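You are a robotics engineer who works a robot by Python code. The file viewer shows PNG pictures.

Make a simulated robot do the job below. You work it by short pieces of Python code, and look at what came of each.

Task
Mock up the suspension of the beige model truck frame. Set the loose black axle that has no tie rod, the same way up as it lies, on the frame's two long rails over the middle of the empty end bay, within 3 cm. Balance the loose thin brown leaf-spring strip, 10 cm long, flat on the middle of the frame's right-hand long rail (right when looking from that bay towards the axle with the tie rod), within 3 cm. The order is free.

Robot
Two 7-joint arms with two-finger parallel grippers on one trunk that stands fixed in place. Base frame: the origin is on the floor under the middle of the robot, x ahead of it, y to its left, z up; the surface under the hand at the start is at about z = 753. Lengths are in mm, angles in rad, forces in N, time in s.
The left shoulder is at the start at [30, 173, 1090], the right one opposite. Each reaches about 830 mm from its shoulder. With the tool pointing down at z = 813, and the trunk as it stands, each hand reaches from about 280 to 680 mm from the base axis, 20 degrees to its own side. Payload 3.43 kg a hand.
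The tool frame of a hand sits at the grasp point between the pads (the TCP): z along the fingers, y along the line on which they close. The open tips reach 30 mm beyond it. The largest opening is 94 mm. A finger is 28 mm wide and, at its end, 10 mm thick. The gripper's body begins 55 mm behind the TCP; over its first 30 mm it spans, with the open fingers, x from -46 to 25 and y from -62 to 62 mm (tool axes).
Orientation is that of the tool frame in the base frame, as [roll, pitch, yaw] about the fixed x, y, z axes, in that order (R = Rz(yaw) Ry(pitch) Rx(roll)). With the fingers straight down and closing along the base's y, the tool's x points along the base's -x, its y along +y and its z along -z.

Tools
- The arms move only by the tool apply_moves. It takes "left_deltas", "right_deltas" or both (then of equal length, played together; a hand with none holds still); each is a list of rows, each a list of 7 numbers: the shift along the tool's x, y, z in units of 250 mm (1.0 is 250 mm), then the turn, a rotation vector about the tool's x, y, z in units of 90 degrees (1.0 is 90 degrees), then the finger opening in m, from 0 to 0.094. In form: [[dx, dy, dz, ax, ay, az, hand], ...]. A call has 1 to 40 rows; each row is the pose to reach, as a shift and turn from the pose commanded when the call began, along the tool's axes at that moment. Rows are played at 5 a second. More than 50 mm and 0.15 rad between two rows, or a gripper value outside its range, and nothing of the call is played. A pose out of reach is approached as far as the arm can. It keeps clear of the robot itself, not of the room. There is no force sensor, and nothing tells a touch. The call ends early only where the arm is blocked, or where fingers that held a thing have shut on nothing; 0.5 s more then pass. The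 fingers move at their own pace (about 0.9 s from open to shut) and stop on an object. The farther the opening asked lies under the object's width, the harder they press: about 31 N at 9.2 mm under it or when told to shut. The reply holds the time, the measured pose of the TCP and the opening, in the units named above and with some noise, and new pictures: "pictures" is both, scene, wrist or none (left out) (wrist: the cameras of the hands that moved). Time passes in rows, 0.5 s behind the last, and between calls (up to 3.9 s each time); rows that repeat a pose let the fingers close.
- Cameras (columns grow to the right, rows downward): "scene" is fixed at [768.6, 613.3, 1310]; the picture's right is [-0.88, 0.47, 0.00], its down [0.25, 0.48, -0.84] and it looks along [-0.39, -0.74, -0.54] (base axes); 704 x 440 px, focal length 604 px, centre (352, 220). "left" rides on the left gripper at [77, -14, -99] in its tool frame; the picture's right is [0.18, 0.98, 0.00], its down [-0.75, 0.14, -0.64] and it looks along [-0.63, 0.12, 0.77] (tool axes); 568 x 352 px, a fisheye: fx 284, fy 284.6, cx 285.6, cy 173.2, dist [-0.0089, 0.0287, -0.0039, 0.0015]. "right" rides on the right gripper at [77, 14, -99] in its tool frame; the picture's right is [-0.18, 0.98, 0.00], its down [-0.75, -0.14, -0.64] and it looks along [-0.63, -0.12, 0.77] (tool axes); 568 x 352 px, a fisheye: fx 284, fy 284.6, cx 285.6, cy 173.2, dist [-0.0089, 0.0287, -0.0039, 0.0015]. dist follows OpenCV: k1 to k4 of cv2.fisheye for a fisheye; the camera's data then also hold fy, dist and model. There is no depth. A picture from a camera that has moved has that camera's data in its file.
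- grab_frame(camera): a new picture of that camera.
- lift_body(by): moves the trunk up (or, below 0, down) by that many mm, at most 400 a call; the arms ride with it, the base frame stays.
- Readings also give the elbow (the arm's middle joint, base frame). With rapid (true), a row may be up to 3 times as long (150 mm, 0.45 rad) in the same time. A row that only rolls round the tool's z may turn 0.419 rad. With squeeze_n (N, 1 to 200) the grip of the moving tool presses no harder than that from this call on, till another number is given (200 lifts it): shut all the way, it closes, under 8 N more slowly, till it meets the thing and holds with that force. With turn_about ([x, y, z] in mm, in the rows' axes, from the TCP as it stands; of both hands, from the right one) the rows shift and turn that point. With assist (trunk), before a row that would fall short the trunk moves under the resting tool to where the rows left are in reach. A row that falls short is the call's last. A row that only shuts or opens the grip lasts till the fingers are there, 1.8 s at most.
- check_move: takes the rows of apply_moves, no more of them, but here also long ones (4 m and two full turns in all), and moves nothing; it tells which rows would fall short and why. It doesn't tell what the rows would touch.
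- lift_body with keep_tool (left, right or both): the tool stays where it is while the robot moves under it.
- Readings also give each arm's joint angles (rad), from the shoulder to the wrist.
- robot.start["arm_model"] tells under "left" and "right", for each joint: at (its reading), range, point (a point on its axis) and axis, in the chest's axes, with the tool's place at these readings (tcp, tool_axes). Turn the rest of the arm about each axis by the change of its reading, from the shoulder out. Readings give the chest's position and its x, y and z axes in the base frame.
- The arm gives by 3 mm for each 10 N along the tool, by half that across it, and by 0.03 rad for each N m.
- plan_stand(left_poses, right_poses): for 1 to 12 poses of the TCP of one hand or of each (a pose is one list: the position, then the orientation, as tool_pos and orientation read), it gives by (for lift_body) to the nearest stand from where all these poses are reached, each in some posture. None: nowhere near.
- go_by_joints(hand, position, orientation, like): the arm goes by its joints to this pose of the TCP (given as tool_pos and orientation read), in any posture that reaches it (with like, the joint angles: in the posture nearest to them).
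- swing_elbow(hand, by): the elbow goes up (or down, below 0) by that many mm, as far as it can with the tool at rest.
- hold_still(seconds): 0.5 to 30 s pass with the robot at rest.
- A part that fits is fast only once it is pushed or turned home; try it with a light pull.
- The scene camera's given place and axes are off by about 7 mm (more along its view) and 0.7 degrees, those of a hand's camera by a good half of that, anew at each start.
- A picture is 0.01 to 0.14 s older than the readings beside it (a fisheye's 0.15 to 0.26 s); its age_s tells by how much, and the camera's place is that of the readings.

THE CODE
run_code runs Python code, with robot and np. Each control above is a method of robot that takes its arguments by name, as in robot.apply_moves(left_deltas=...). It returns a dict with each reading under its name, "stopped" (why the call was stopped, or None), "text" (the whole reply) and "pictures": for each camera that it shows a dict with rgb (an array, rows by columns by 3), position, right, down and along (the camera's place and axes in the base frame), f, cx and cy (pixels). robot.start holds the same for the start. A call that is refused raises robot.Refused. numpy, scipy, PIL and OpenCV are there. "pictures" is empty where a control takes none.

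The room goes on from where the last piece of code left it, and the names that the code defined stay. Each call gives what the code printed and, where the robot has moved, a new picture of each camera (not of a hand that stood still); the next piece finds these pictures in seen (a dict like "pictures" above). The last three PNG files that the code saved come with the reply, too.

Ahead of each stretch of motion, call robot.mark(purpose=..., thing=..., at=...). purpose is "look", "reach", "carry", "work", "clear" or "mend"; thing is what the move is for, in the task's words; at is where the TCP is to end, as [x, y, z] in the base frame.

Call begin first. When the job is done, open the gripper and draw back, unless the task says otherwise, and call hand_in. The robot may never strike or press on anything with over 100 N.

Request:
begin()

```text
The code runs in /workdir/runs/start0.
time: 0.0
left_tool_pos: [460.5, 198.5, 1032.1]
left_orientation: [3.14, 0.0, -3.141]
left_grip_width: 93.7
left_joint angles: [-0.131, 0.417, -0.087, 1.737, -0.367, 1.037, 0.246]
left_elbow: [190.0, 252.2, 1357.7]
right_tool_pos: [538.4, -222.5, 999.3]
right_orientation: [-3.141, -0.001, 3.14]
right_grip_width: 93.8
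right_joint angles: [-0.12, 0.681, -0.215, 1.377, -0.243, 1.089, 0.066]
right_elbow: [261.5, -233.4, 1309.1]
trunk travel left (down, up): [-206.0, 204.0]
chest position: [-1.3, -0.8, 1088.6]
chest axes: [[1.0, 0.0, 0.0], [0.0, 1.0, 0.0], [0.0, 0.0, 1.0]]
at 0 s; pictures: scene, right, left
```

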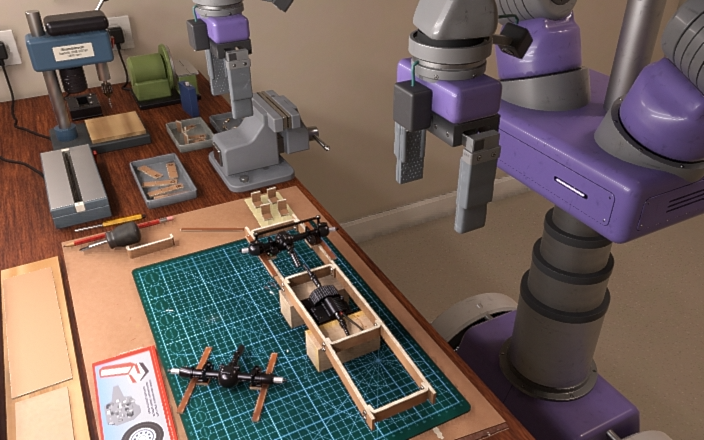

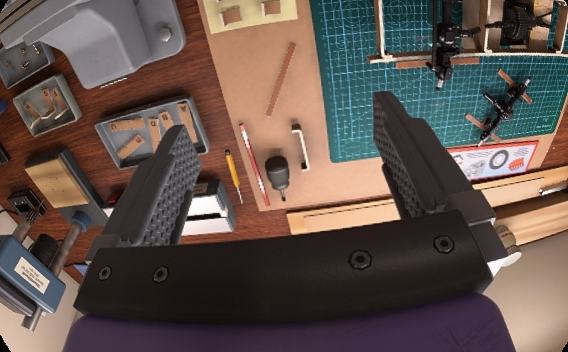

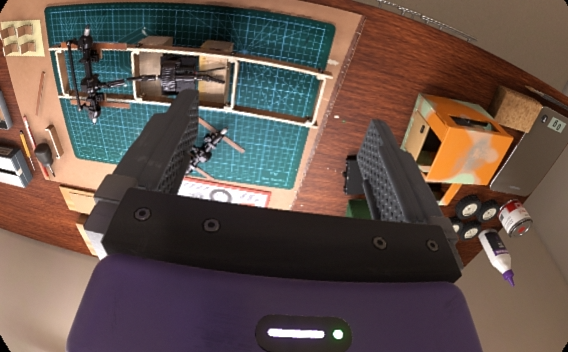

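```python
from PIL import Image
import cv2, os
S=robot.start
print(S.keys())
for k,p in S['pictures'].items():
    print(k,{a:(b if a!='rgb' else b.shape) for a,b in p.items()})
print(S['arm_model'])
def up(p,name,box=None,s=3):
    im=Image.fromarray(p['rgb'] if isinstance(p,dict) else p)
    if box: im=im.crop(box)
    im.resize((int(im.width*s),int(im.height*s)),Image.BICUBIC).save(name)
P0=S['pictures']
up(P0['scene'],'a.png',(130,170,490,440),4)
up(P0['left'],'b.png',(0,0,360,220),4)
up(P0['right'],'c.png',(220,0,568,220),4)
```

```text
dict_keys(['stopped', 'text', 'time', 'left_tool_pos', 'left_orientation', 'left_grip_width', 'left_joint angles', 'left_elbow', 'right_tool_pos', 'right_orientation', 'right_grip_width', 'right_joint angles', 'right_elbow', 'trunk travel left (down, up)', 'chest position', 'chest axes', 'pictures', 'arm_model'])
scene {'position': array([ 768.6,  613.3, 1310. ]), 'right': array([-0.8843,  0.4669,  0.    ]), 'down': array([ 0.2524,  0.478 , -0.8413]), 'along': array([-0.3928, -0.744 , -0.5405]), 'f': 604.4, 'cx': 352.0, 'cy': 220.0, 'age_s': 0.121, 'rgb': (440, 704, 3)}
right {'position': array([ 460.7, -209.2, 1098.8]), 'right': array([1.849e-01, 9.828e-01, 5.000e-04]), 'down': array([ 0.754 , -0.1422,  0.6413]), 'along': array([ 0.6303, -0.1182, -0.7673]), 'f': 284.0, 'cx': 285.6, 'cy': 173.2, 'fy': 284.6, 'dist': array([-0.0089,  0.0287, -0.0039,  0.0015]), 'model': 'fisheye', 'age_s': 0.214, 'rgb': (352, 568, 3)}
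left {'position': array([ 381.7,  185.6, 1129.2]), 'right': array([-1.856e-01,  9.826e-01, -6.000e-04]), 'down': array([0.7532, 0.1427, 0.6422]), 'along': array([ 0.6311,  0.1188, -0.7666]), 'f': 284.0, 'cx': 285.6, 'cy': 173.2, 'fy': 284.6, 'dist': array([-0.0089,  0.0287, -0.0039,  0.0015]), 'model': 'fisheye', 'age_s': 0.244, 'rgb': (352, 568, 3)}
{'left': {'at': [-0.13038, 0.41731, -0.08796, 1.7373, -0.36704, 1.03673, 0.24574], 'range': [[-2.25147, 2.25147], [-1.46608, 2.05949], [-2.56563, 2.56563], [0.03491, 2.56563], [-2.86234, 2.86234], [-2.00713, 2.00713], [-3.00197, 3.00197]], 'point': [[30.0, 119.2, -148.5], [30.0, 173.4, 0.0], [68.9, 199.0, 84.8], [192.0, 252.6, 269.6], [291.0, 240.9, 249.7], [460.0, 198.6, 146.7], [460.0, 198.6, 76.7]], 'axis': [[0.0, 0.3429, 0.9394], [0.13, 0.9314, -0.34], [-0.4019, -0.264, -0.8768], [0.0499, 0.9498, -0.3088], [-0.8351, 0.2093, 0.5088], [0.2432, 0.97, 0.0002], [-0.0003, -0.0001, 1.0]], 'slides': [False, False, False, False, False, False, False], 'tcp': [460.0, 198.6, -58.3], 'tool_axes': [[-1.0, 0.0, -0.0003], [0.0, 1.0, 0.0001], [0.0003, 0.0001, -1.0]]}, 'right': {'at': [-0.1206, 0.68155, -0.21433, 1.37776, -0.24347, 1.08961, 0.06702], 'range': [[-2.25147, 2.25147], [-1.46608, 2.05949], [-2.56563, 2.56563], [0.03491, 2.56563], [-2.86234, 2.86234], [-2.00713, 2.00713], [-3.00197, 3.00197]], 'point': [[30.0, -119.2, -148.5], [30.0, -173.4, 0.0], [90.5, -192.3, 73.1], [259.3, -232.8, 221.6], [360.0, -234.7, 208.1], [539.0, -222.7, 114.4], [539.0, -222.7, 44.4]], 'axis': [[0.0, 0.3429, -0.9394], [-0.1203, 0.9325, 0.3404], [0.6254, -0.1951, 0.7555], [0.0464, 0.9758, 0.2136], [0.8845, 0.0593, -0.4629], [-0.0669, 0.9978, 0.0], [0.0, 0.0, -1.0]], 'slides': [False, False, False, False, False, False, False], 'tcp': [539.0, -222.7, -90.6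], 'tool_axes': [[-1.0, 0.0001, 0.0], [0.0001, 1.0, 0.0], [0.0, 0.0, -1.0]]}}
at 0 s; pictures: a.png, b.png, c.png
```

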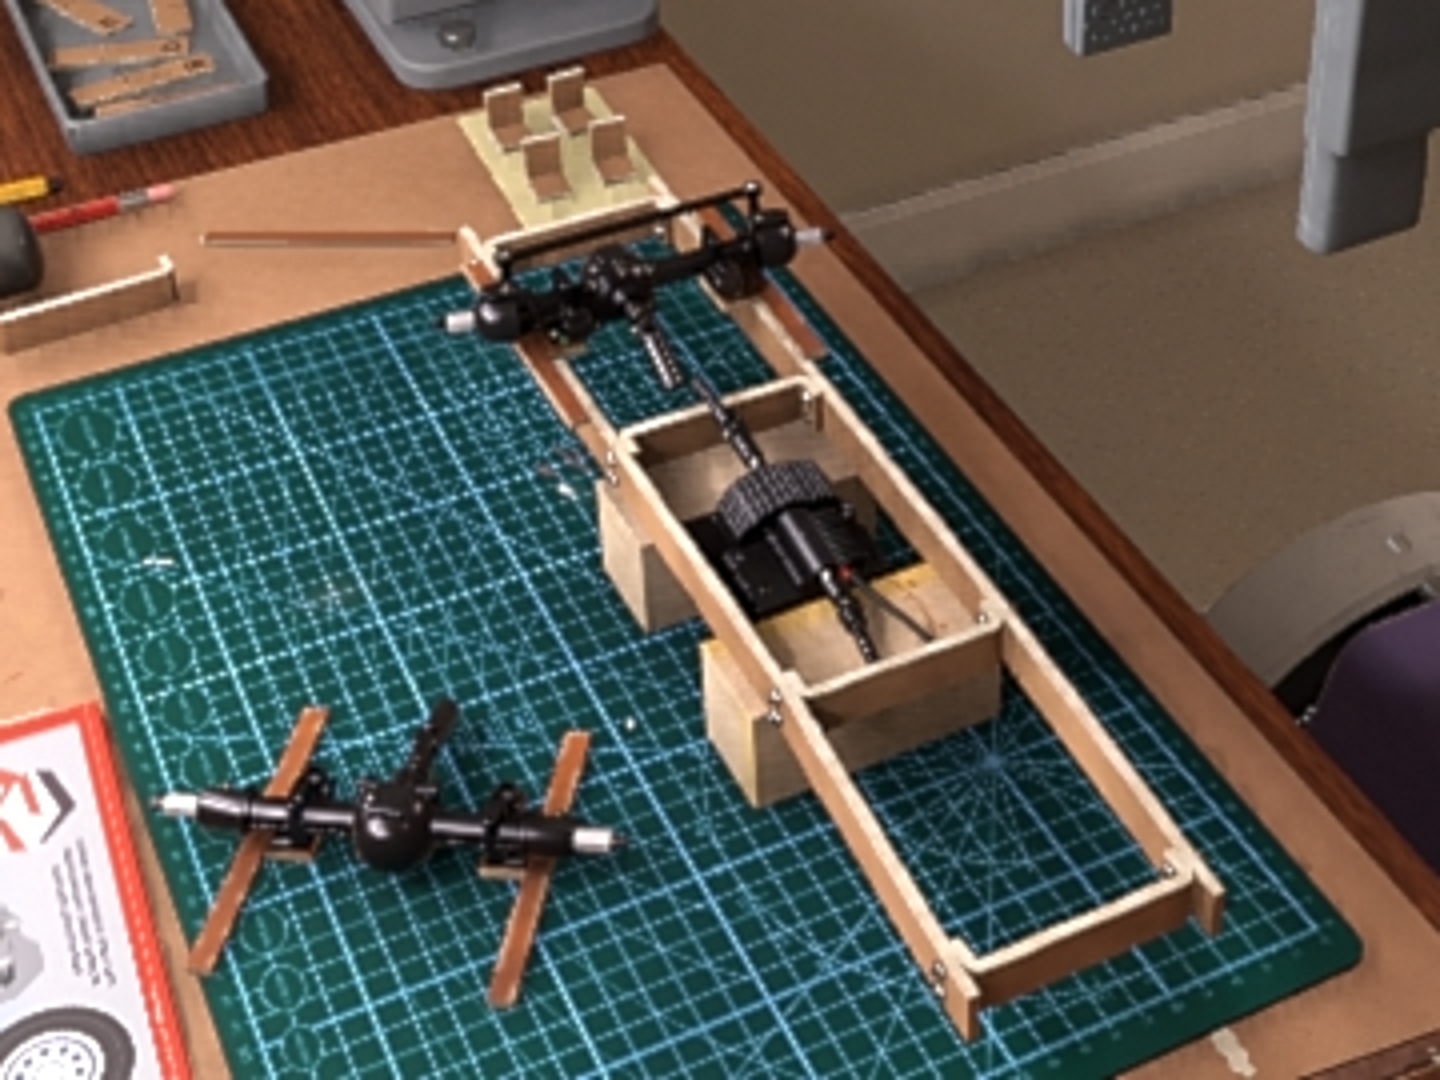

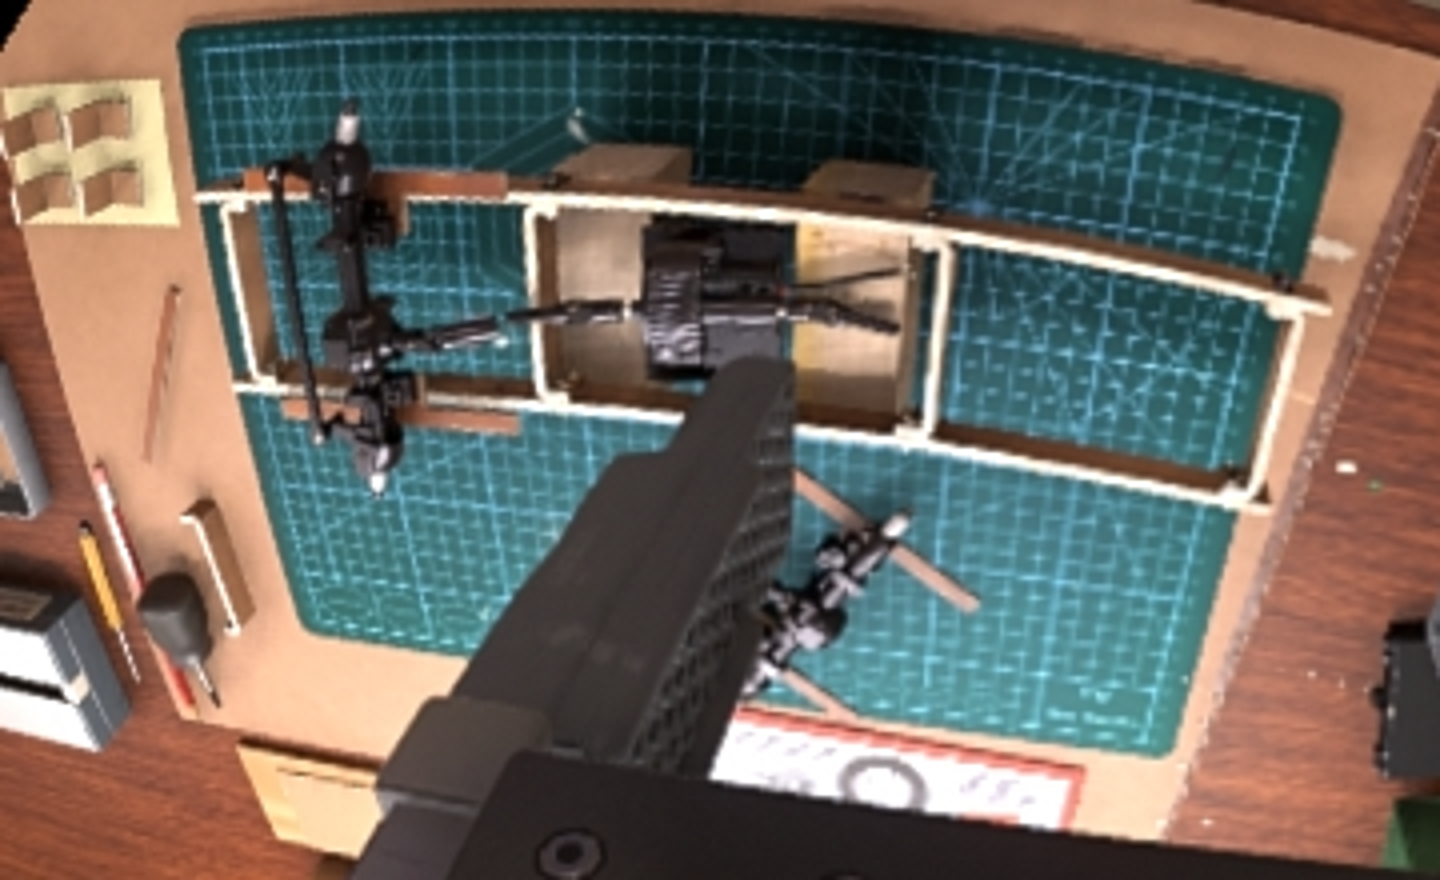

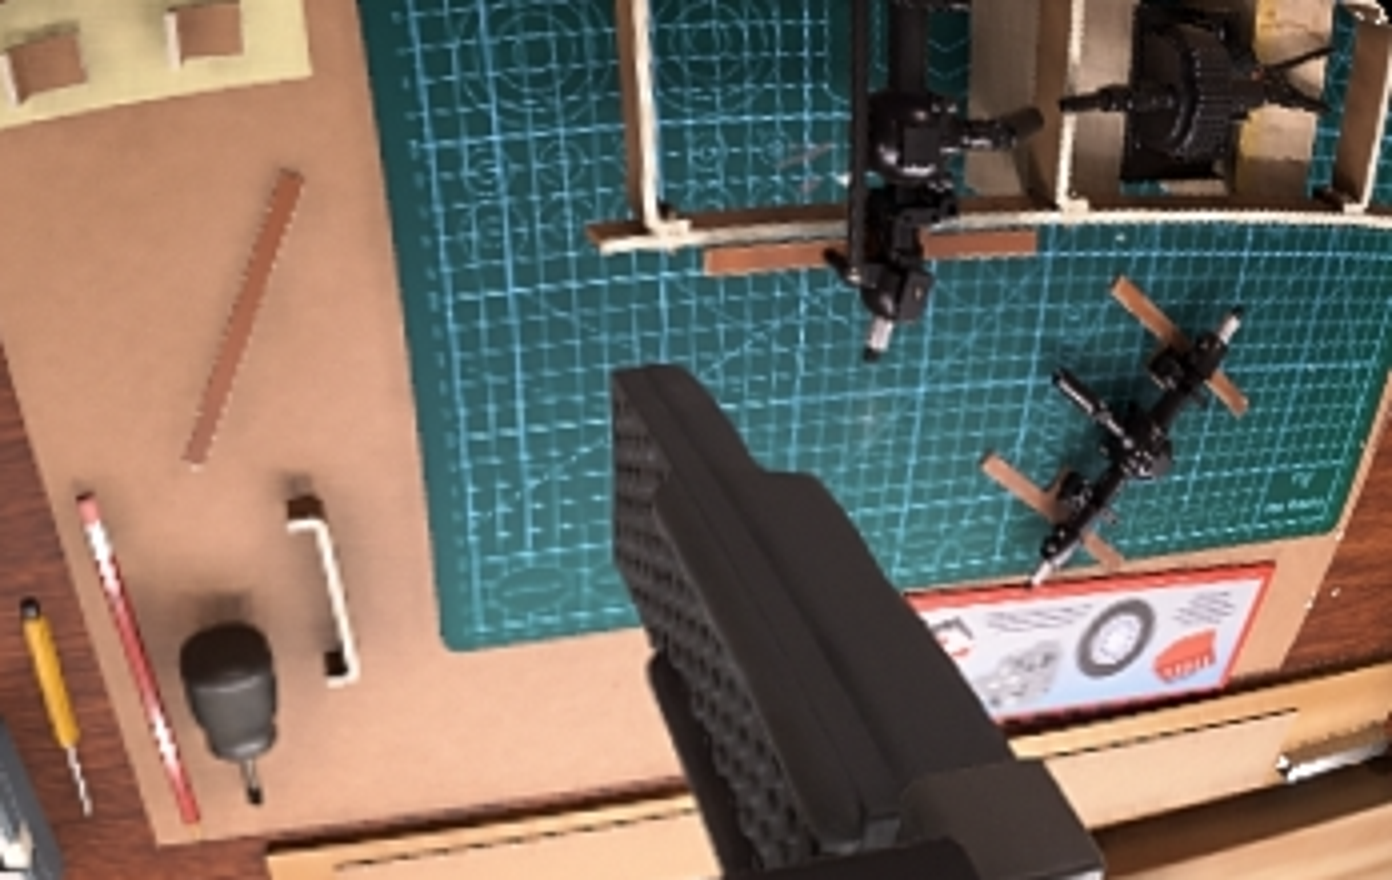

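```python
from scipy.spatial.transform import Rotation as Rot
from scipy.optimize import least_squares
np.set_printoptions(precision=2,suppress=True,linewidth=150)
def camR(p):
    M=np.array([p['right'],p['down'],p['along']],float).T
    u,_,vt=np.linalg.svd(M); return u@vt
def ray(p,u,v):
    if p.get('model')=='fisheye':
        x=(u-p['cx'])/p['f']; y=(v-p['cy'])/p['fy']; td=np.hypot(x,y); k=p['dist']; t=td
        for _ in range(20):
            t-=(t*(1+k[0]*t**2+k[1]*t**4+k[2]*t**6+k[3]*t**8)-td)/(1+3*k[0]*t**2+5*k[1]*t**4+7*k[2]*t**6+9*k[3]*t**8)
        d=np.array([np.sin(t)*x/max(td,1e-9),np.sin(t)*y/max(td,1e-9),np.cos(t)])
    else:
        d=np.array([(u-p['cx'])/p['f'],(v-p['cy'])/p['f'],1]); d/=np.linalg.norm(d)
    return camR(p)@d
def proj(p,X):
    X=np.asarray(X,float); c=(X-p['position'])@camR(p)
    if p.get('model')=='fisheye':
        r=np.hypot(c[...,0],c[...,1])+1e-12; t=np.arctan2(r,c[...,2]); k=p['dist']
        td=t*(1+k[0]*t**2+k[1]*t**4+k[2]*t**6+k[3]*t**8)
        return np.stack([p['cx']+p['f']*td*c[...,0]/r,p['cy']+p['fy']*td*c[...,1]/r],-1)
    return np.stack([p['cx']+p['f']*c[...,0]/c[...,2],p['cy']+p['f']*c[...,1]/c[...,2]],-1)
def onz(p,u,v,z):
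    d=ray(p,u,v); o=np.array(p['position']); return o+d*(z-o[2])/d[2]
def tri(obs):
    A=np.zeros((3,3));b=np.zeros(3)
    for p,(u,v) in obs:
        d=ray(p,u,v);M=np.eye(3)-np.outer(d,d);A+=M;b+=M@p['position']
    X=np.linalg.solve(A,b)
    return X,[np.round(proj(p,X)-np.array(uv),1).tolist() for p,uv in obs]
def avg(cam,n=6):
    fs=[robot.grab_frame(camera=cam)['pictures'][cam] for _ in range(n)]
    p=dict(fs[-1]); p['rgb']=np.mean([f['rgb'].astype(float) for f in fs],0).round().astype(np.uint8)
    for k in ('position','right','down','along'): p[k]=np.mean([f[k] for f in fs],0)
    return p
A0={c:avg(c) for c in ('scene','left','right')}
for c in A0: print(c,A0[c]['position'],A0[c]['along'])
sc=lambda x,y:(130+x/4-.5,170+y/4-.5)
lf=lambda x,y:(x/4-.5,y/4-.5)
rt=lambda x,y:(220+x/4-.5,y/4-.5)
s,l,r=A0['scene'],A0['left'],A0['right']
F={'far rail +y end':[(s,sc(972,992)),(l,lf(1268,510))],
'near rail +y end':[(s,sc(1218,892)),(l,lf(1330,311))],
'far rail -y end':[(s,sc(464,230)),(l,lf(234,386)),(r,rt(603,246))],
'near rail -y end':[(s,sc(652,178)),(l,lf(196,198))],
'far X3':[(s,sc(800,693)),(l,lf(928,432)),(r,rt(1358,208))],
'near X3':[(s,sc(998,620)),(l,lf(946,243))],
'far X2':[(s,sc(624,437)),(l,lf(543,396)),(r,rt(1065,205))],
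'near X2':[(s,sc(812,377)),(l,lf(532,208))],
'mat far -y':[(s,sc(10,400)),(l,lf(302,630)),(r,rt(446,650))],
'mat near +y':[(s,sc(1368,960)),(l,lf(1340,98))],
'strip far':[(s,sc(203,239)),(l,lf(148,460)),(r,rt(193,463))],
'strip near':[(l,lf(174,288)),(r,rt(291,173))],
'axle hub near':[(s,sc(594,840)),(l,lf(896,524)),(r,rt(1229,326))],
'axle hub far':[(s,sc(180,805)),(r,rt(1043,572))],
'leaf near +':[(s,sc(500,1003)),(l,lf(975,606)),(r,rt(1243,410))],
'leaf near -':[(s,sc(577,735)),(r,rt(1117,283))],
'leaf far -':[(s,sc(316,711)),(r,rt(987,460))],
'leaf far +':[(s,sc(198,970)),(r,rt(1117,566))],
'speck':[(s,sc(630,722)),(r,rt(1120,238))],
}
for k,o in F.items(): print(k,*tri(o))
up(s,'a.png',(160,330,300,435),10)
up(s,'b.png',(170,195,350,305),8)
up(r,'c.png',(440,50,560,160),10)
```

```text
scene [ 768.6  613.3 1310. ] [-0.39 -0.74 -0.54]
left [ 381.7  185.6 1129.2] [ 0.63  0.12 -0.77]
right [ 460.7 -209.2 1098.8] [ 0.63 -0.12 -0.77]
far rail +y end [559.88 260.97 808.7 ] [[-0.8, -0.3], [0.5, -0.4]]
near rail +y end [487.27 263.02 809.51] [[-1.7, -0.5], [1.3, -0.8]]
far rail -y end [ 560.46 -132.72  807.97] [[-2.8, 1.8], [-2.5, -0.9], [2.8, -2.3]]
near rail -y end [ 484.22 -118.72  818.96] [[0.3, 0.4], [-0.5, 0.3]]
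far X3 [553.54 147.14 809.97] [[-1.2, 0.9], [-0.8, 1.5], [0.6, -2.4]]
near X3 [486.88 147.91 812.24] [[-0.5, -0.2], [0.5, -0.3]]
far X2 [554.51  13.03 810.68] [[-2.2, 1.0], [-1.0, 0.2], [1.4, -2.4]]
near X2 [485.61  19.63 817.88] [[-0.4, -0.3], [0.4, -0.3]]
mat far -y [ 728.1  -184.91  754.59] [[-3.7, 0.7], [-2.3, -0.0], [2.4, -3.6]]
mat near +y [430.85 262.02 750.13] [[-2.7, -0.5], [1.9, -1.2]]
strip far [ 635.54 -262.67  751.96] [[-3.3, 1.1], [-2.7, -0.8], [3.0, -2.8]]
strip near [ 548.71 -216.5   742.78] [[-0.2, -1.0], [0.5, 1.3]]
axle hub near [615.78 134.22 769.45] [[-1.5, 0.2], [-0.2, 1.4], [0.2, -2.4]]
axle hub far [721.    63.42 770.99] [[-2.9, -0.6], [0.7, -2.0]]
leaf near + [658.54 166.97 757.64] [[-2.1, 0.3], [-0.4, 2.0], [0.3, -3.2]]
leaf near - [602.35  81.52 759.12] [[-2.4, 0.0], [0.8, -1.8]]
leaf far - [672.17  32.01 759.34] [[-3.0, -0.5], [0.8, -2.3]]
leaf far + [731.75 115.49 759.35] [[-4.0, -0.7], [0.9, -2.4]]
speck [585.13  81.81 756.82] [[-2.7, 0.1], [0.9, -2.1]]
at 0 s; pictures: a.png, b.png, c.png
```

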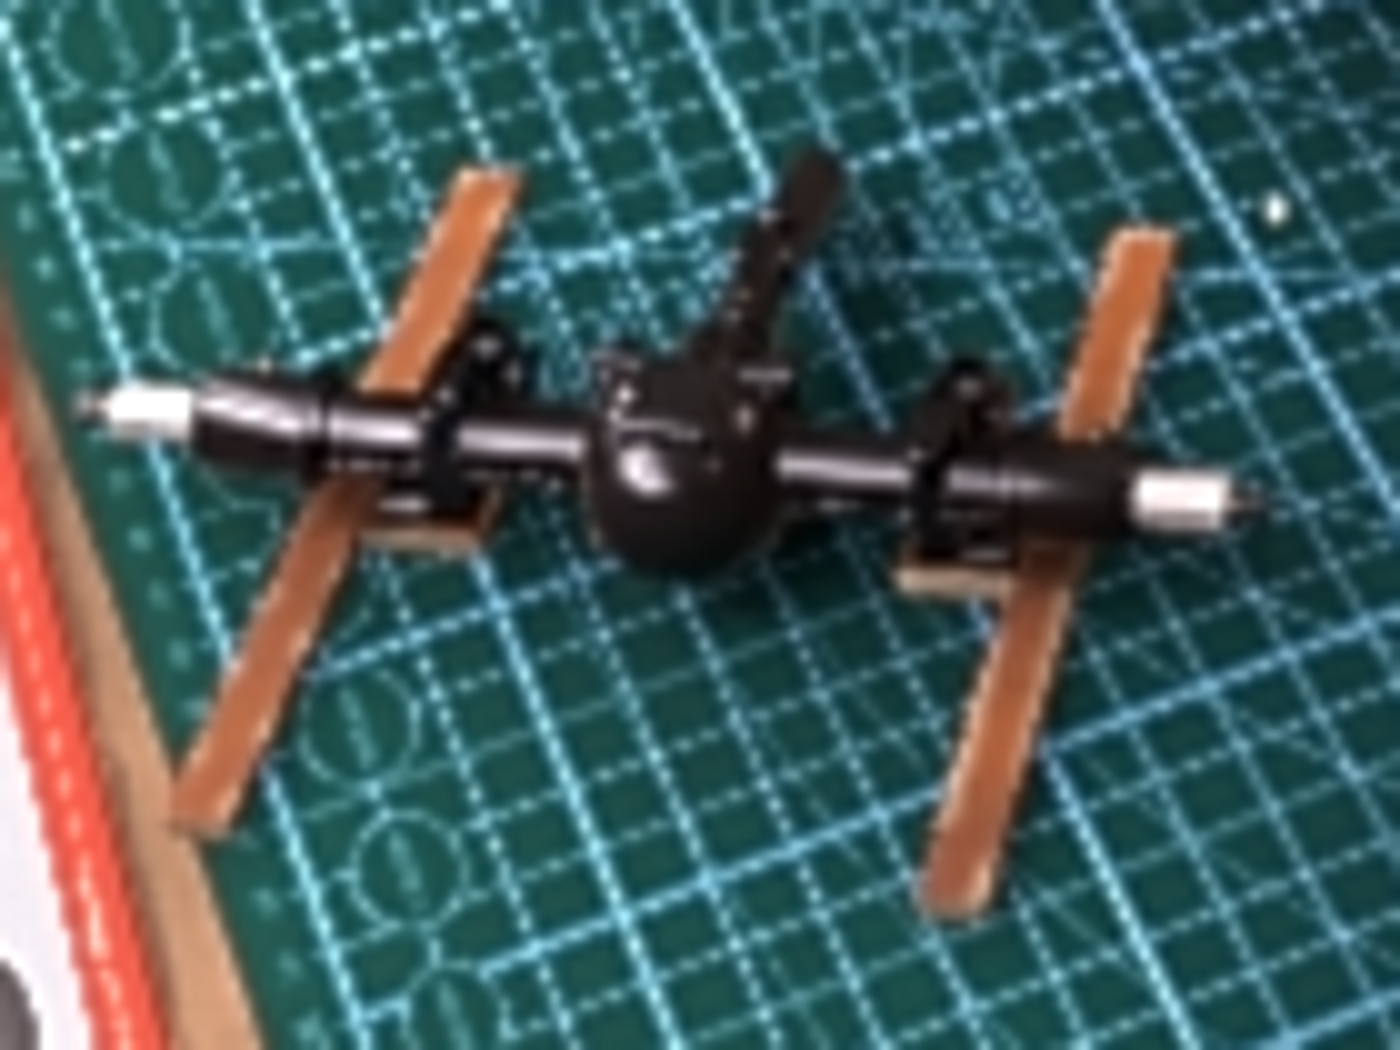

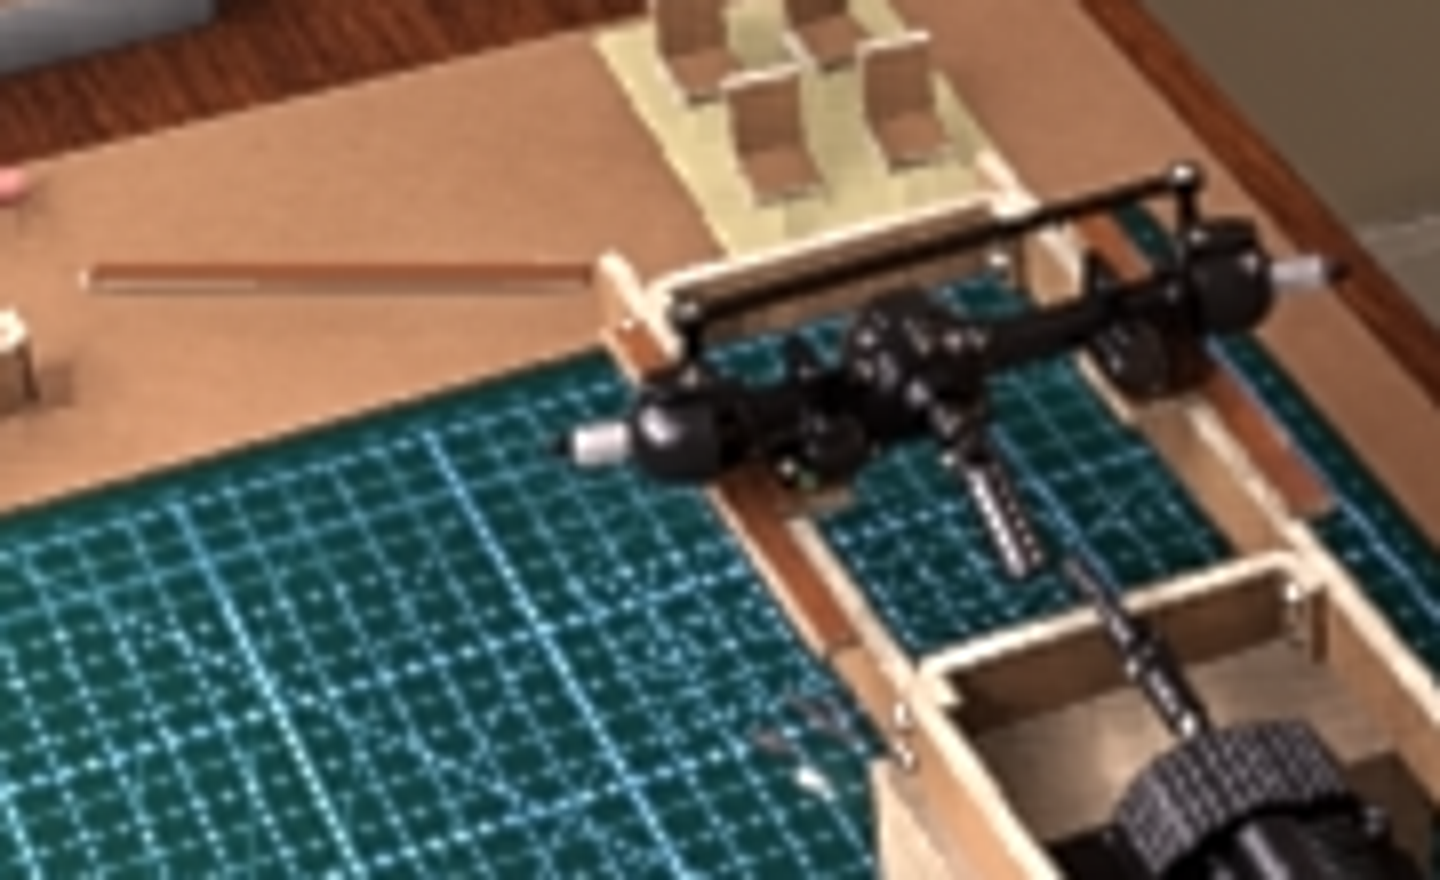

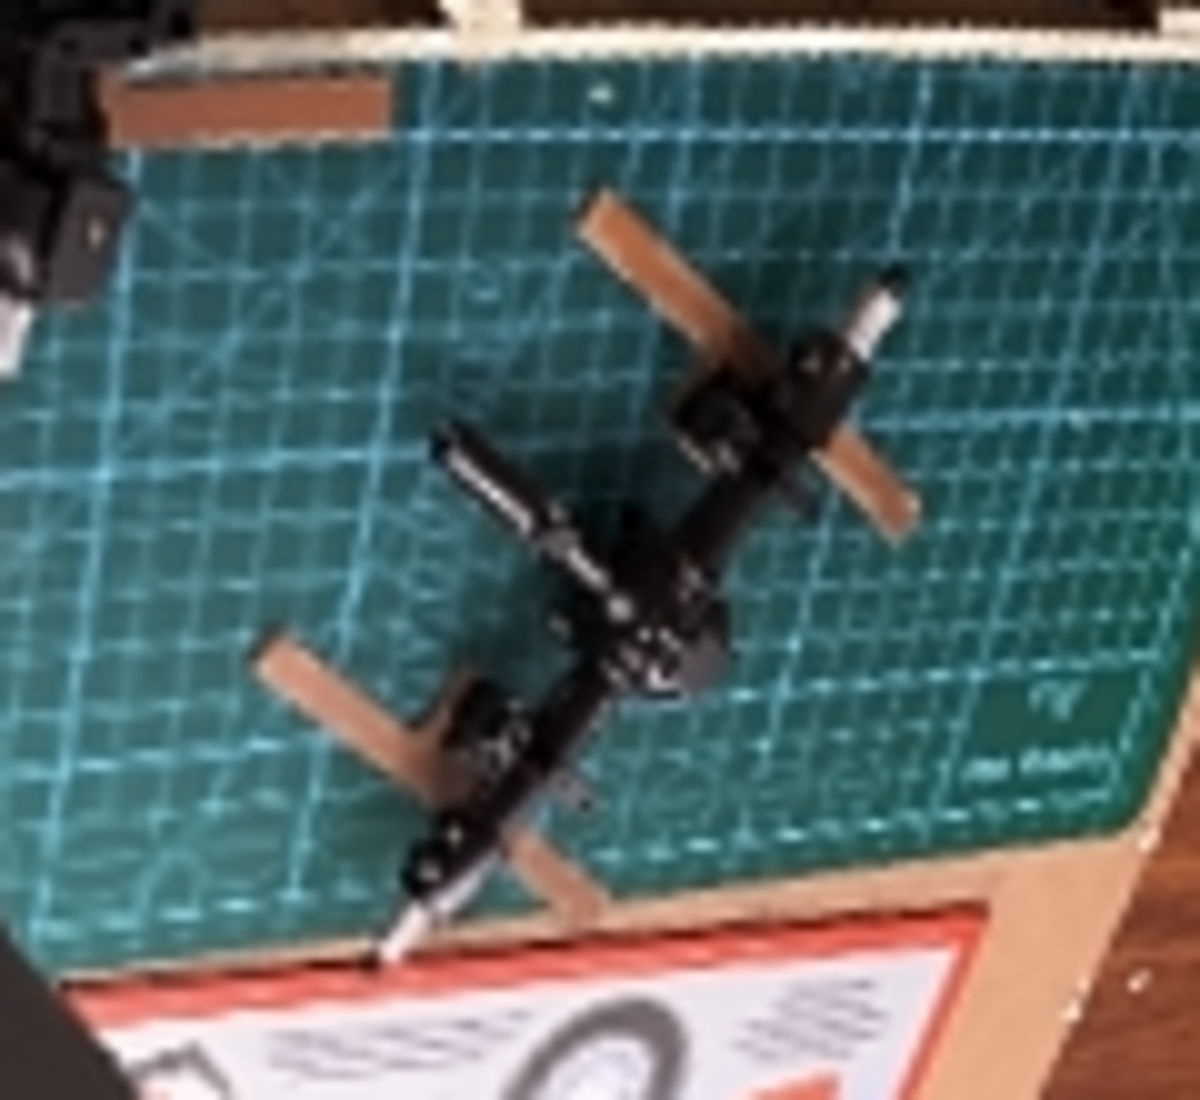

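```python
def ortho(p,z,x0,x1,y0,y1,s=3):
    # rows: +x, cols: +y
    xs=x0+(np.arange(int((x1-x0)*s))+.5)/s; ys=y0+(np.arange(int((y1-y0)*s))+.5)/s
    X,Y=np.meshgrid(xs,ys,indexing='ij'); uv=proj(p,np.stack([X,Y,np.full_like(X,z)],-1)).astype(np.float32)
    return cv2.remap(p['rgb'],uv[...,0],uv[...,1],cv2.INTER_CUBIC)
for c,n in zip(('scene','left','right'),'abc'):
    Image.fromarray(ortho(A0[c],755,410,750,-200,280,3)).save(n+'.png')
```

```text
at 0 s; pictures: a.png, b.png, c.png
```

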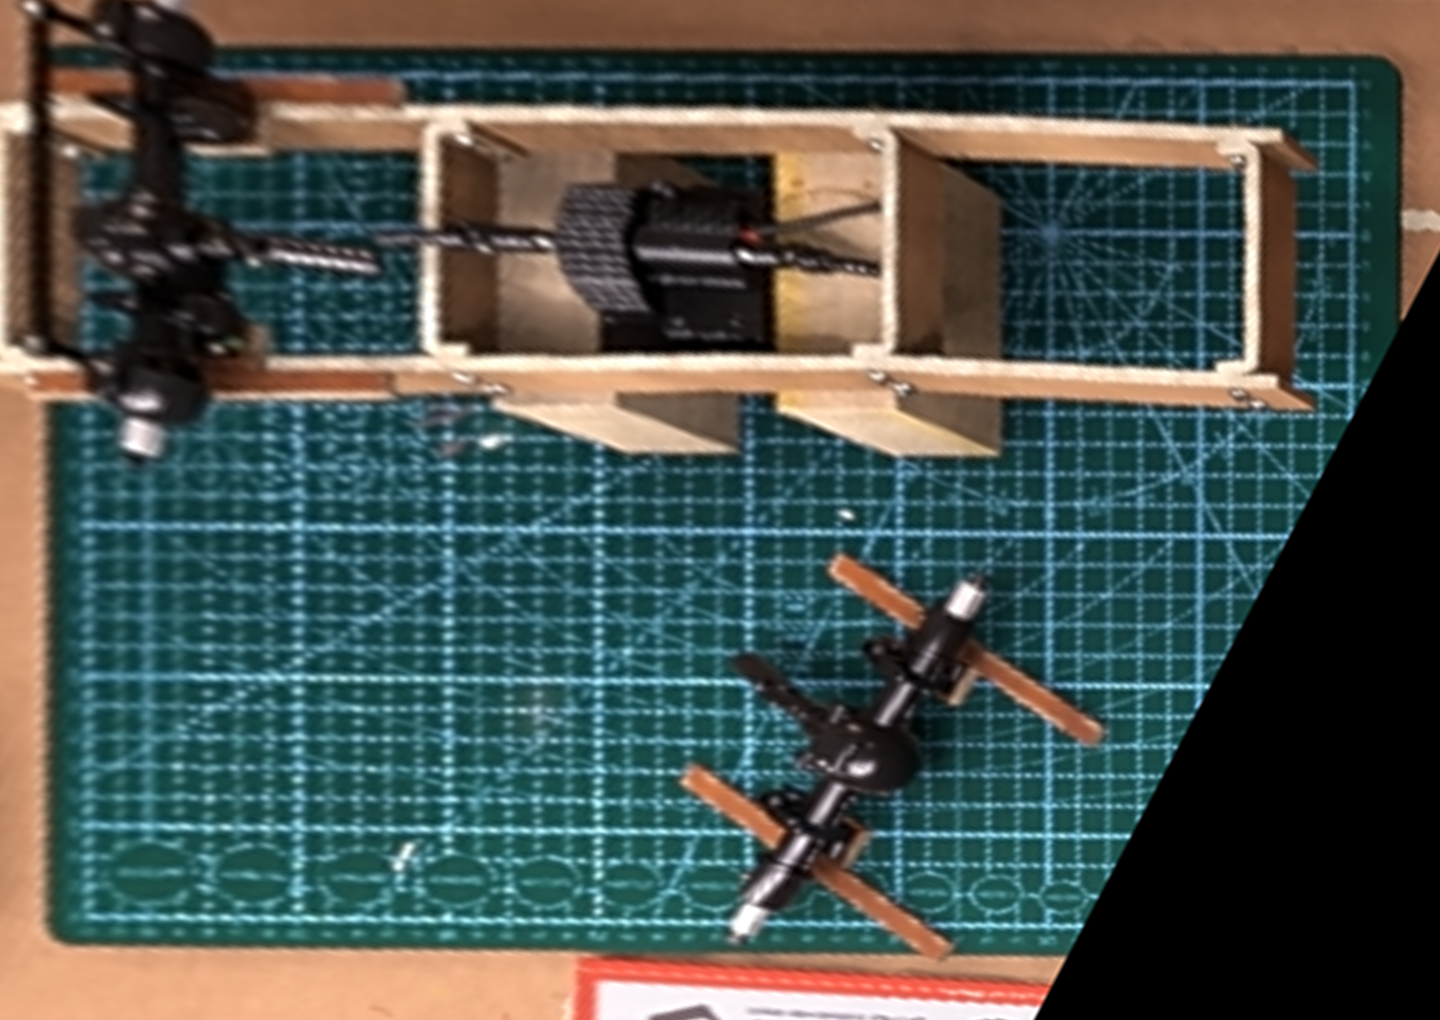

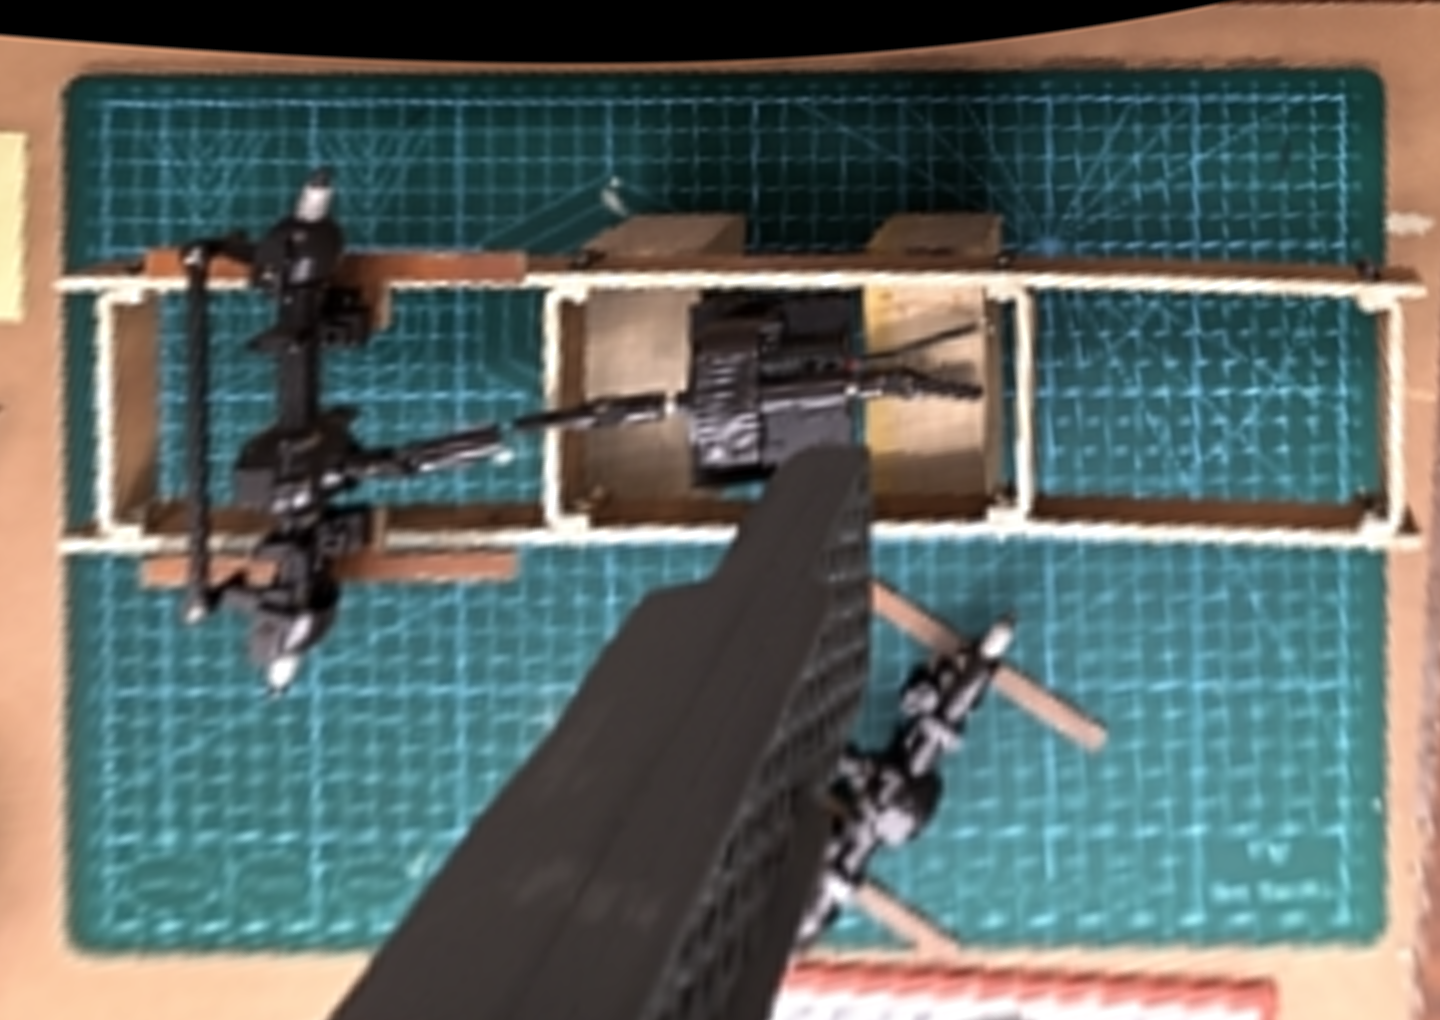

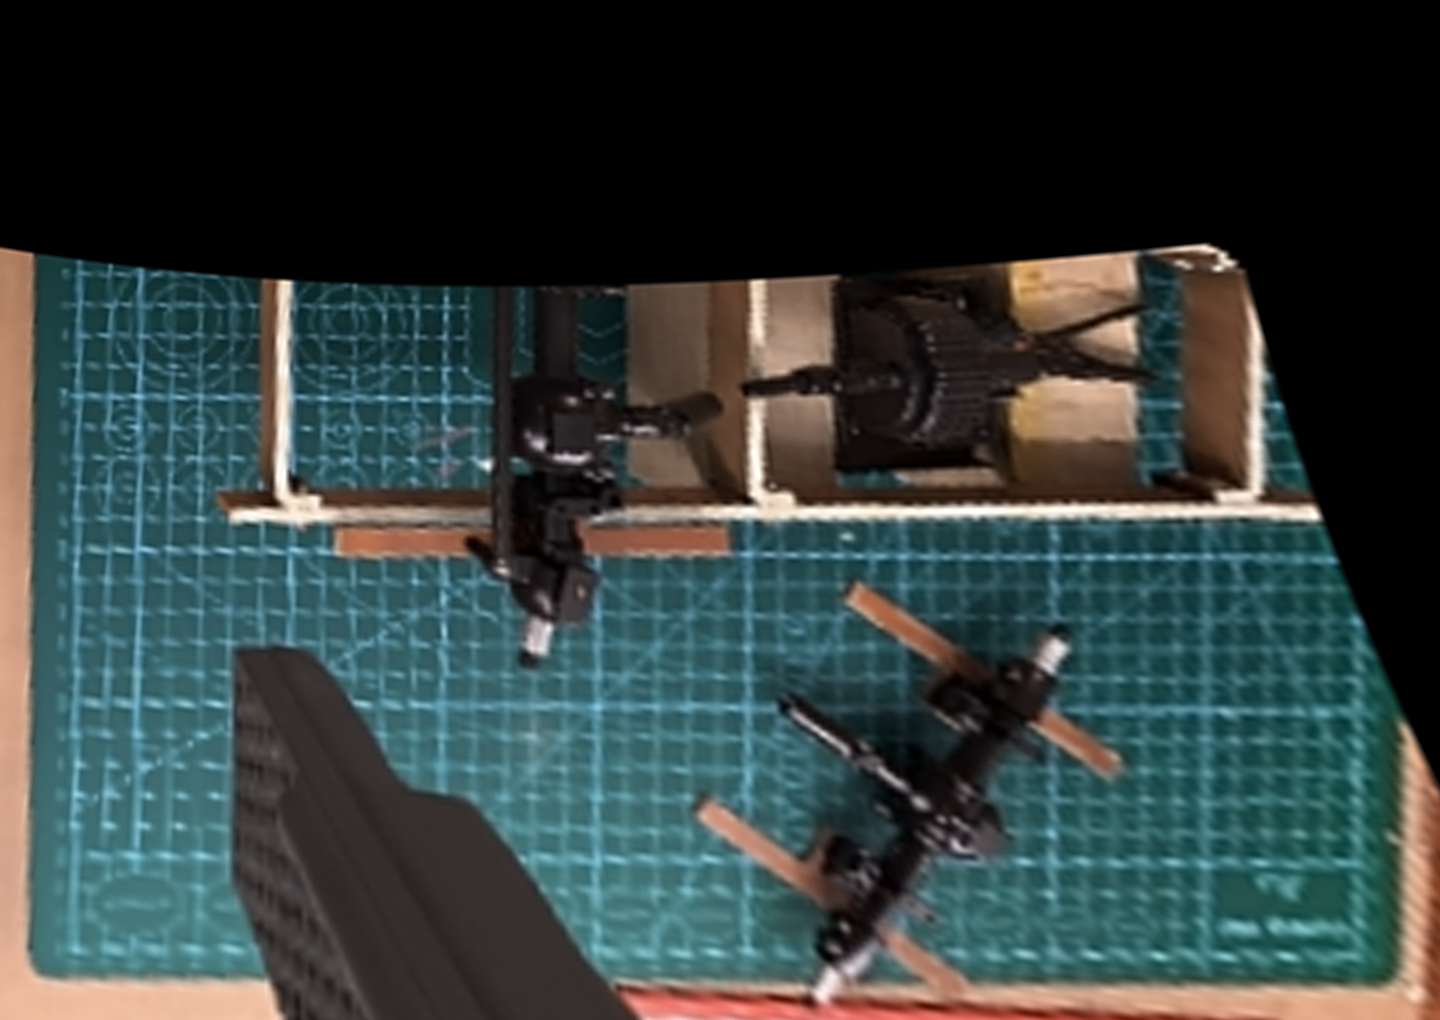

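```python
from scipy.ndimage import map_coordinates, gaussian_filter
def withpose(p,R,t):
    q=dict(p); q['position']=np.array(t,float); q['right'],q['down'],q['along']=R[:,0],R[:,1],R[:,2]; return q
def pert(p,x): return withpose(p,Rot.from_rotvec(x[:3]*1e-3).as_matrix()@camR(p),p['position']+x[3:6])
def pnp(p,X,uv):
    r=least_squares(lambda x:(proj(pert(p,x),X)-uv).ravel(),np.zeros(6)); return pert(p,r.x),np.abs(r.fun).max()
G=[];N=[]
for u in range(0,251,10):
    for v in range(5,420,10): G.append((u,v,0));N.append((1,0,0))
for v in range(5,420,10): G.append((280,v,0));N.append((1,0,0))
for v in range(0,421,10):
    for u in range(5,250,10): G.append((u,v,0));N.append((0,1,0))
G=np.array(G,float);N=np.array(N,float);T_=N[:,[1,0,2]]
def samp(img,uv): return map_coordinates(img,[uv[...,1],uv[...,0]],order=1,cval=0)
def gridfit(q,it=4,verbose=True):
    rgb=q['rgb'].astype(float); offs=np.linspace(-4,4,41); al=np.linspace(-3,3,7)
    for k in range(it):
        X=G[:,None,None]+N[:,None,None]*offs[None,:,None,None]+T_[:,None,None]*al[None,None,:,None]
        uv=proj(q,X); H,W=rgb.shape[:2]
        ins=((uv[...,0]>1)&(uv[...,0]<W-2)&(uv[...,1]>1)&(uv[...,1]<H-2)).all((1,2))
        R_,G_,B_=[samp(rgb[...,i],uv) for i in range(3)]
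        green=((G_>R_*1.15+4)).all((1,2))
        pr=gaussian_filter((B_+G_).mean(2)/2,(0,1.5))
        i=pr.argmax(1); con=pr.max(1)-np.maximum(pr[:,:20].min(1),pr[:,20:].min(1))
        w=np.clip(pr-(pr.max(1)-0.5*con)[:,None],0,None)*(np.abs(offs[None]-offs[i][:,None])<1.8)
        o=(w*offs).sum(1)/(w.sum(1)+1e-9)
        ok=ins&green&(con>10)&(np.abs(o)<(3 if k==0 else 1.2))
        g=G[ok]; m=proj(q,g+N[ok]*o[ok,None]); t=proj(q,g+T_[ok])-proj(q,g-T_[ok]); t/=np.linalg.norm(t,axis=1)[:,None]; n=np.c_[-t[:,1],t[:,0]]
        r=least_squares(lambda x:((proj(pert(q,x),g)-m)*n).sum(1),np.zeros(6),loss='soft_l1',f_scale=.15)
        q=pert(q,r.x)
    sd=1.48*np.median(np.abs(r.fun)); cov=np.linalg.inv(r.jac.T@r.jac)*sd**2
    if verbose: print('n',ok.sum(),'of',(ins&green).sum(),'sd px %.2f'%sd,'sig',np.sqrt(np.diag(cov)))
    return q
C={'scene':[((280,0),(88,917)),((0,420),(1352,84)),((150,120),(449,528)),((200,320),(1049,685)),((50,320),(1051,232)),((250,170),(598,832))],
'left':[((0,0),(106,101)),((0,420),(1345,98)),((280,0),(112,926)),((280,420),(1345,921)),((50,320),(1049,245))],
'right':[((280,0),(72,947)),((150,0),(76,549)),((100,0),(78,397)),((200,170),(597,705)),((200,320),(1053,708)),((280,320),(1052,954)),((200,420),(1358,710))]}
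M0={}
def matpose(p,q):
    R=camR(p)@camR(q).T; return R,p['position']-R@q['position']
for c in C:
    p=A0[c]; X=np.array([(*a,0) for a,b in C[c]],float); uv=proj(p,np.array([(410+b[1]/3,-200+b[0]/3,755) for a,b in C[c]]))
    q,e=pnp(withpose(p,camR(p),p['position']-[441,-170,755]),X,uv); q=gridfit(q); M0[c]=q
    R,t=matpose(p,q); print(c,e,'cam in mat',q['position'],'rot deg',np.degrees(Rot.from_matrix(R).as_rotvec()),'mat centre',R@[140,210,0]+t,'pure transl',p['position']-q['position'])
mp={id(A0[c]):M0[c] for c in A0}
for k,o in F.items(): print(k,*tri([(mp[id(p)],uv) for p,uv in o]))
```

```text
n 1062 of 1085 sd px 0.08 sig [0.09 0.12 0.05 0.08 0.04 0.09]
scene 0.2324303012079838 cam in mat [321.15 784.68 553.65] rot deg [ 0.1   0.41 -0.58] mat centre [577.63  41.47 756.71] pure transl [ 447.45 -171.38  756.35]
n 889 of 1076 sd px 0.18 sig [0.35 0.44 0.16 0.17 0.16 0.14]
left 0.23453272746658627 cam in mat [-62.98 355.3  382.75] rot deg [-0.27  0.04  0.2 ] mat centre [584.9   39.24 746.97] pure transl [ 444.68 -169.7   746.45]
n 759 of 826 sd px 0.17 sig [0.32 0.72 0.16 0.23 0.11 0.21]
right 0.24943852100011554 cam in mat [ 21.7  -36.49 337.19] rot deg [-0.17 -0.2  -0.49] mat centre [582.27  35.25 761.29] pure transl [ 439.   -172.71  761.61]
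far rail +y end [120.62 432.75  55.2 ] [[0.0, 0.0], [-0.0, 0.0]]
near rail +y end [ 47.45 434.51  55.06] [[0.2, 0.0], [-0.1, 0.1]]
far rail -y end [119.72  36.52  53.7 ] [[0.1, 0.0], [-0.0, -0.0], [0.0, 0.1]]
near rail -y end [43.69 36.9  54.59] [[0.0, 0.0], [-0.0, 0.0]]
far X3 [112.62 316.43  53.34] [[0.6, 0.7], [-0.8, 0.3], [0.2, 0.0]]
near X3 [ 47.01 316.49  54.36] [[0.4, 0.2], [-0.4, 0.3]]
far X2 [113.69 181.18  54.88] [[-0.1, -0.4], [0.4, 0.0], [-0.2, -0.1]]
near X2 [ 45.46 182.65  56.46] [[-0.3, -0.2], [0.3, -0.2]]
mat far -y [287.44 -13.88   0.02] [[-0.1, -0.4], [0.3, 0.0], [-0.1, -0.1]]
mat near +y [ -9.65 432.97  -5.07] [[0.1, 0.0], [-0.1, 0.1]]
strip far [195.2  -91.37  -2.2 ] [[0.3, 0.0], [0.1, 0.2], [-0.2, 0.2]]
strip near [102.91 -41.97  -1.82] [[-0.0, -0.2], [0.1, 0.2]]
axle hub near [174.86 304.01  13.4 ] [[0.5, -0.3], [0.3, 0.1], [-0.4, 0.3]]
axle hub far [279.54 235.03  13.81] [[0.6, 0.1], [-0.1, 0.4]]
leaf near + [217.5  337.38   1.88] [[-0.0, -0.1], [0.1, 0.3], [-0.1, -0.3]]
leaf near - [161.13 251.62   2.3 ] [[0.3, -0.0], [-0.1, 0.3]]
leaf far - [231.14 203.31   2.44] [[0.2, 0.0], [-0.1, 0.1]]
leaf far + [289.84 286.94   2.04] [[-0.4, -0.1], [0.1, -0.2]]
speck [144.01 251.72   0.07] [[-0.1, 0.0], [0.0, -0.1]]
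at 0 s; pictures: none, as the robot has not moved
```

```python
def Rof(o): return Rot.from_euler('xyz',o).as_matrix()
def view(p,name,box,s,pts=(),lines=(),gamma=1.0):
    im=(255*(p['rgb']/255.)**gamma).astype(np.uint8)
    im=np.array(Image.fromarray(im).crop(box).resize((int((box[2]-box[0])*s),int((box[3]-box[1])*s)),Image.BICUBIC))
    f=lambda X:((proj(p,np.array(X,float))+.5-box[:2])*s)
    for X in pts: cv2.circle(im,tuple(np.round(f(X)).astype(int)),3,(255,0,0),-1)
    for L in lines:
        L=np.array(L,float); Z=np.concatenate([np.linspace(L[i],L[i+1],12) for i in range(len(L)-1)])
        cv2.polylines(im,[np.round(f(Z)*16).astype(np.int32)],False,(255,255,0),1,cv2.LINE_AA,4)
    if name: Image.fromarray(im).save(name)
    return im
def fingers(pos,ori,w):
    R=Rof(ori); out=[]
    for sg in(-1,1):
        out.append([np.array(pos)+R@np.array(v) for v in[(-14,sg*w/2,-10),(-14,sg*w/2,30),(14,sg*w/2,30),(14,sg*w/2,-10)]])
    return out
rd=[robot.grab_frame(camera='scene') for _ in range(5)]
print(rd[0].keys()); print(rd[0]['text'])
FL=fingers(S['left_tool_pos'],S['left_orientation'],93.7); FR=fingers(S['right_tool_pos'],S['right_orientation'],93.8)
a=view(s,None,(380,110,510,245),7,lines=FL); b=view(s,None,(180,0,270,135),7,lines=FR)
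Image.fromarray(np.hstack([a,b])).save('a.png')
view(l,'b.png',(100,70,460,240),4,lines=FL,gamma=.6); view(r,'c.png',(100,70,480,240),4,lines=FR,gamma=.6)
```

```text
dict_keys(['stopped', 'text', 'taken', 'pictures'])
taken
at 0 s; pictures: a.png, b.png, c.png
```

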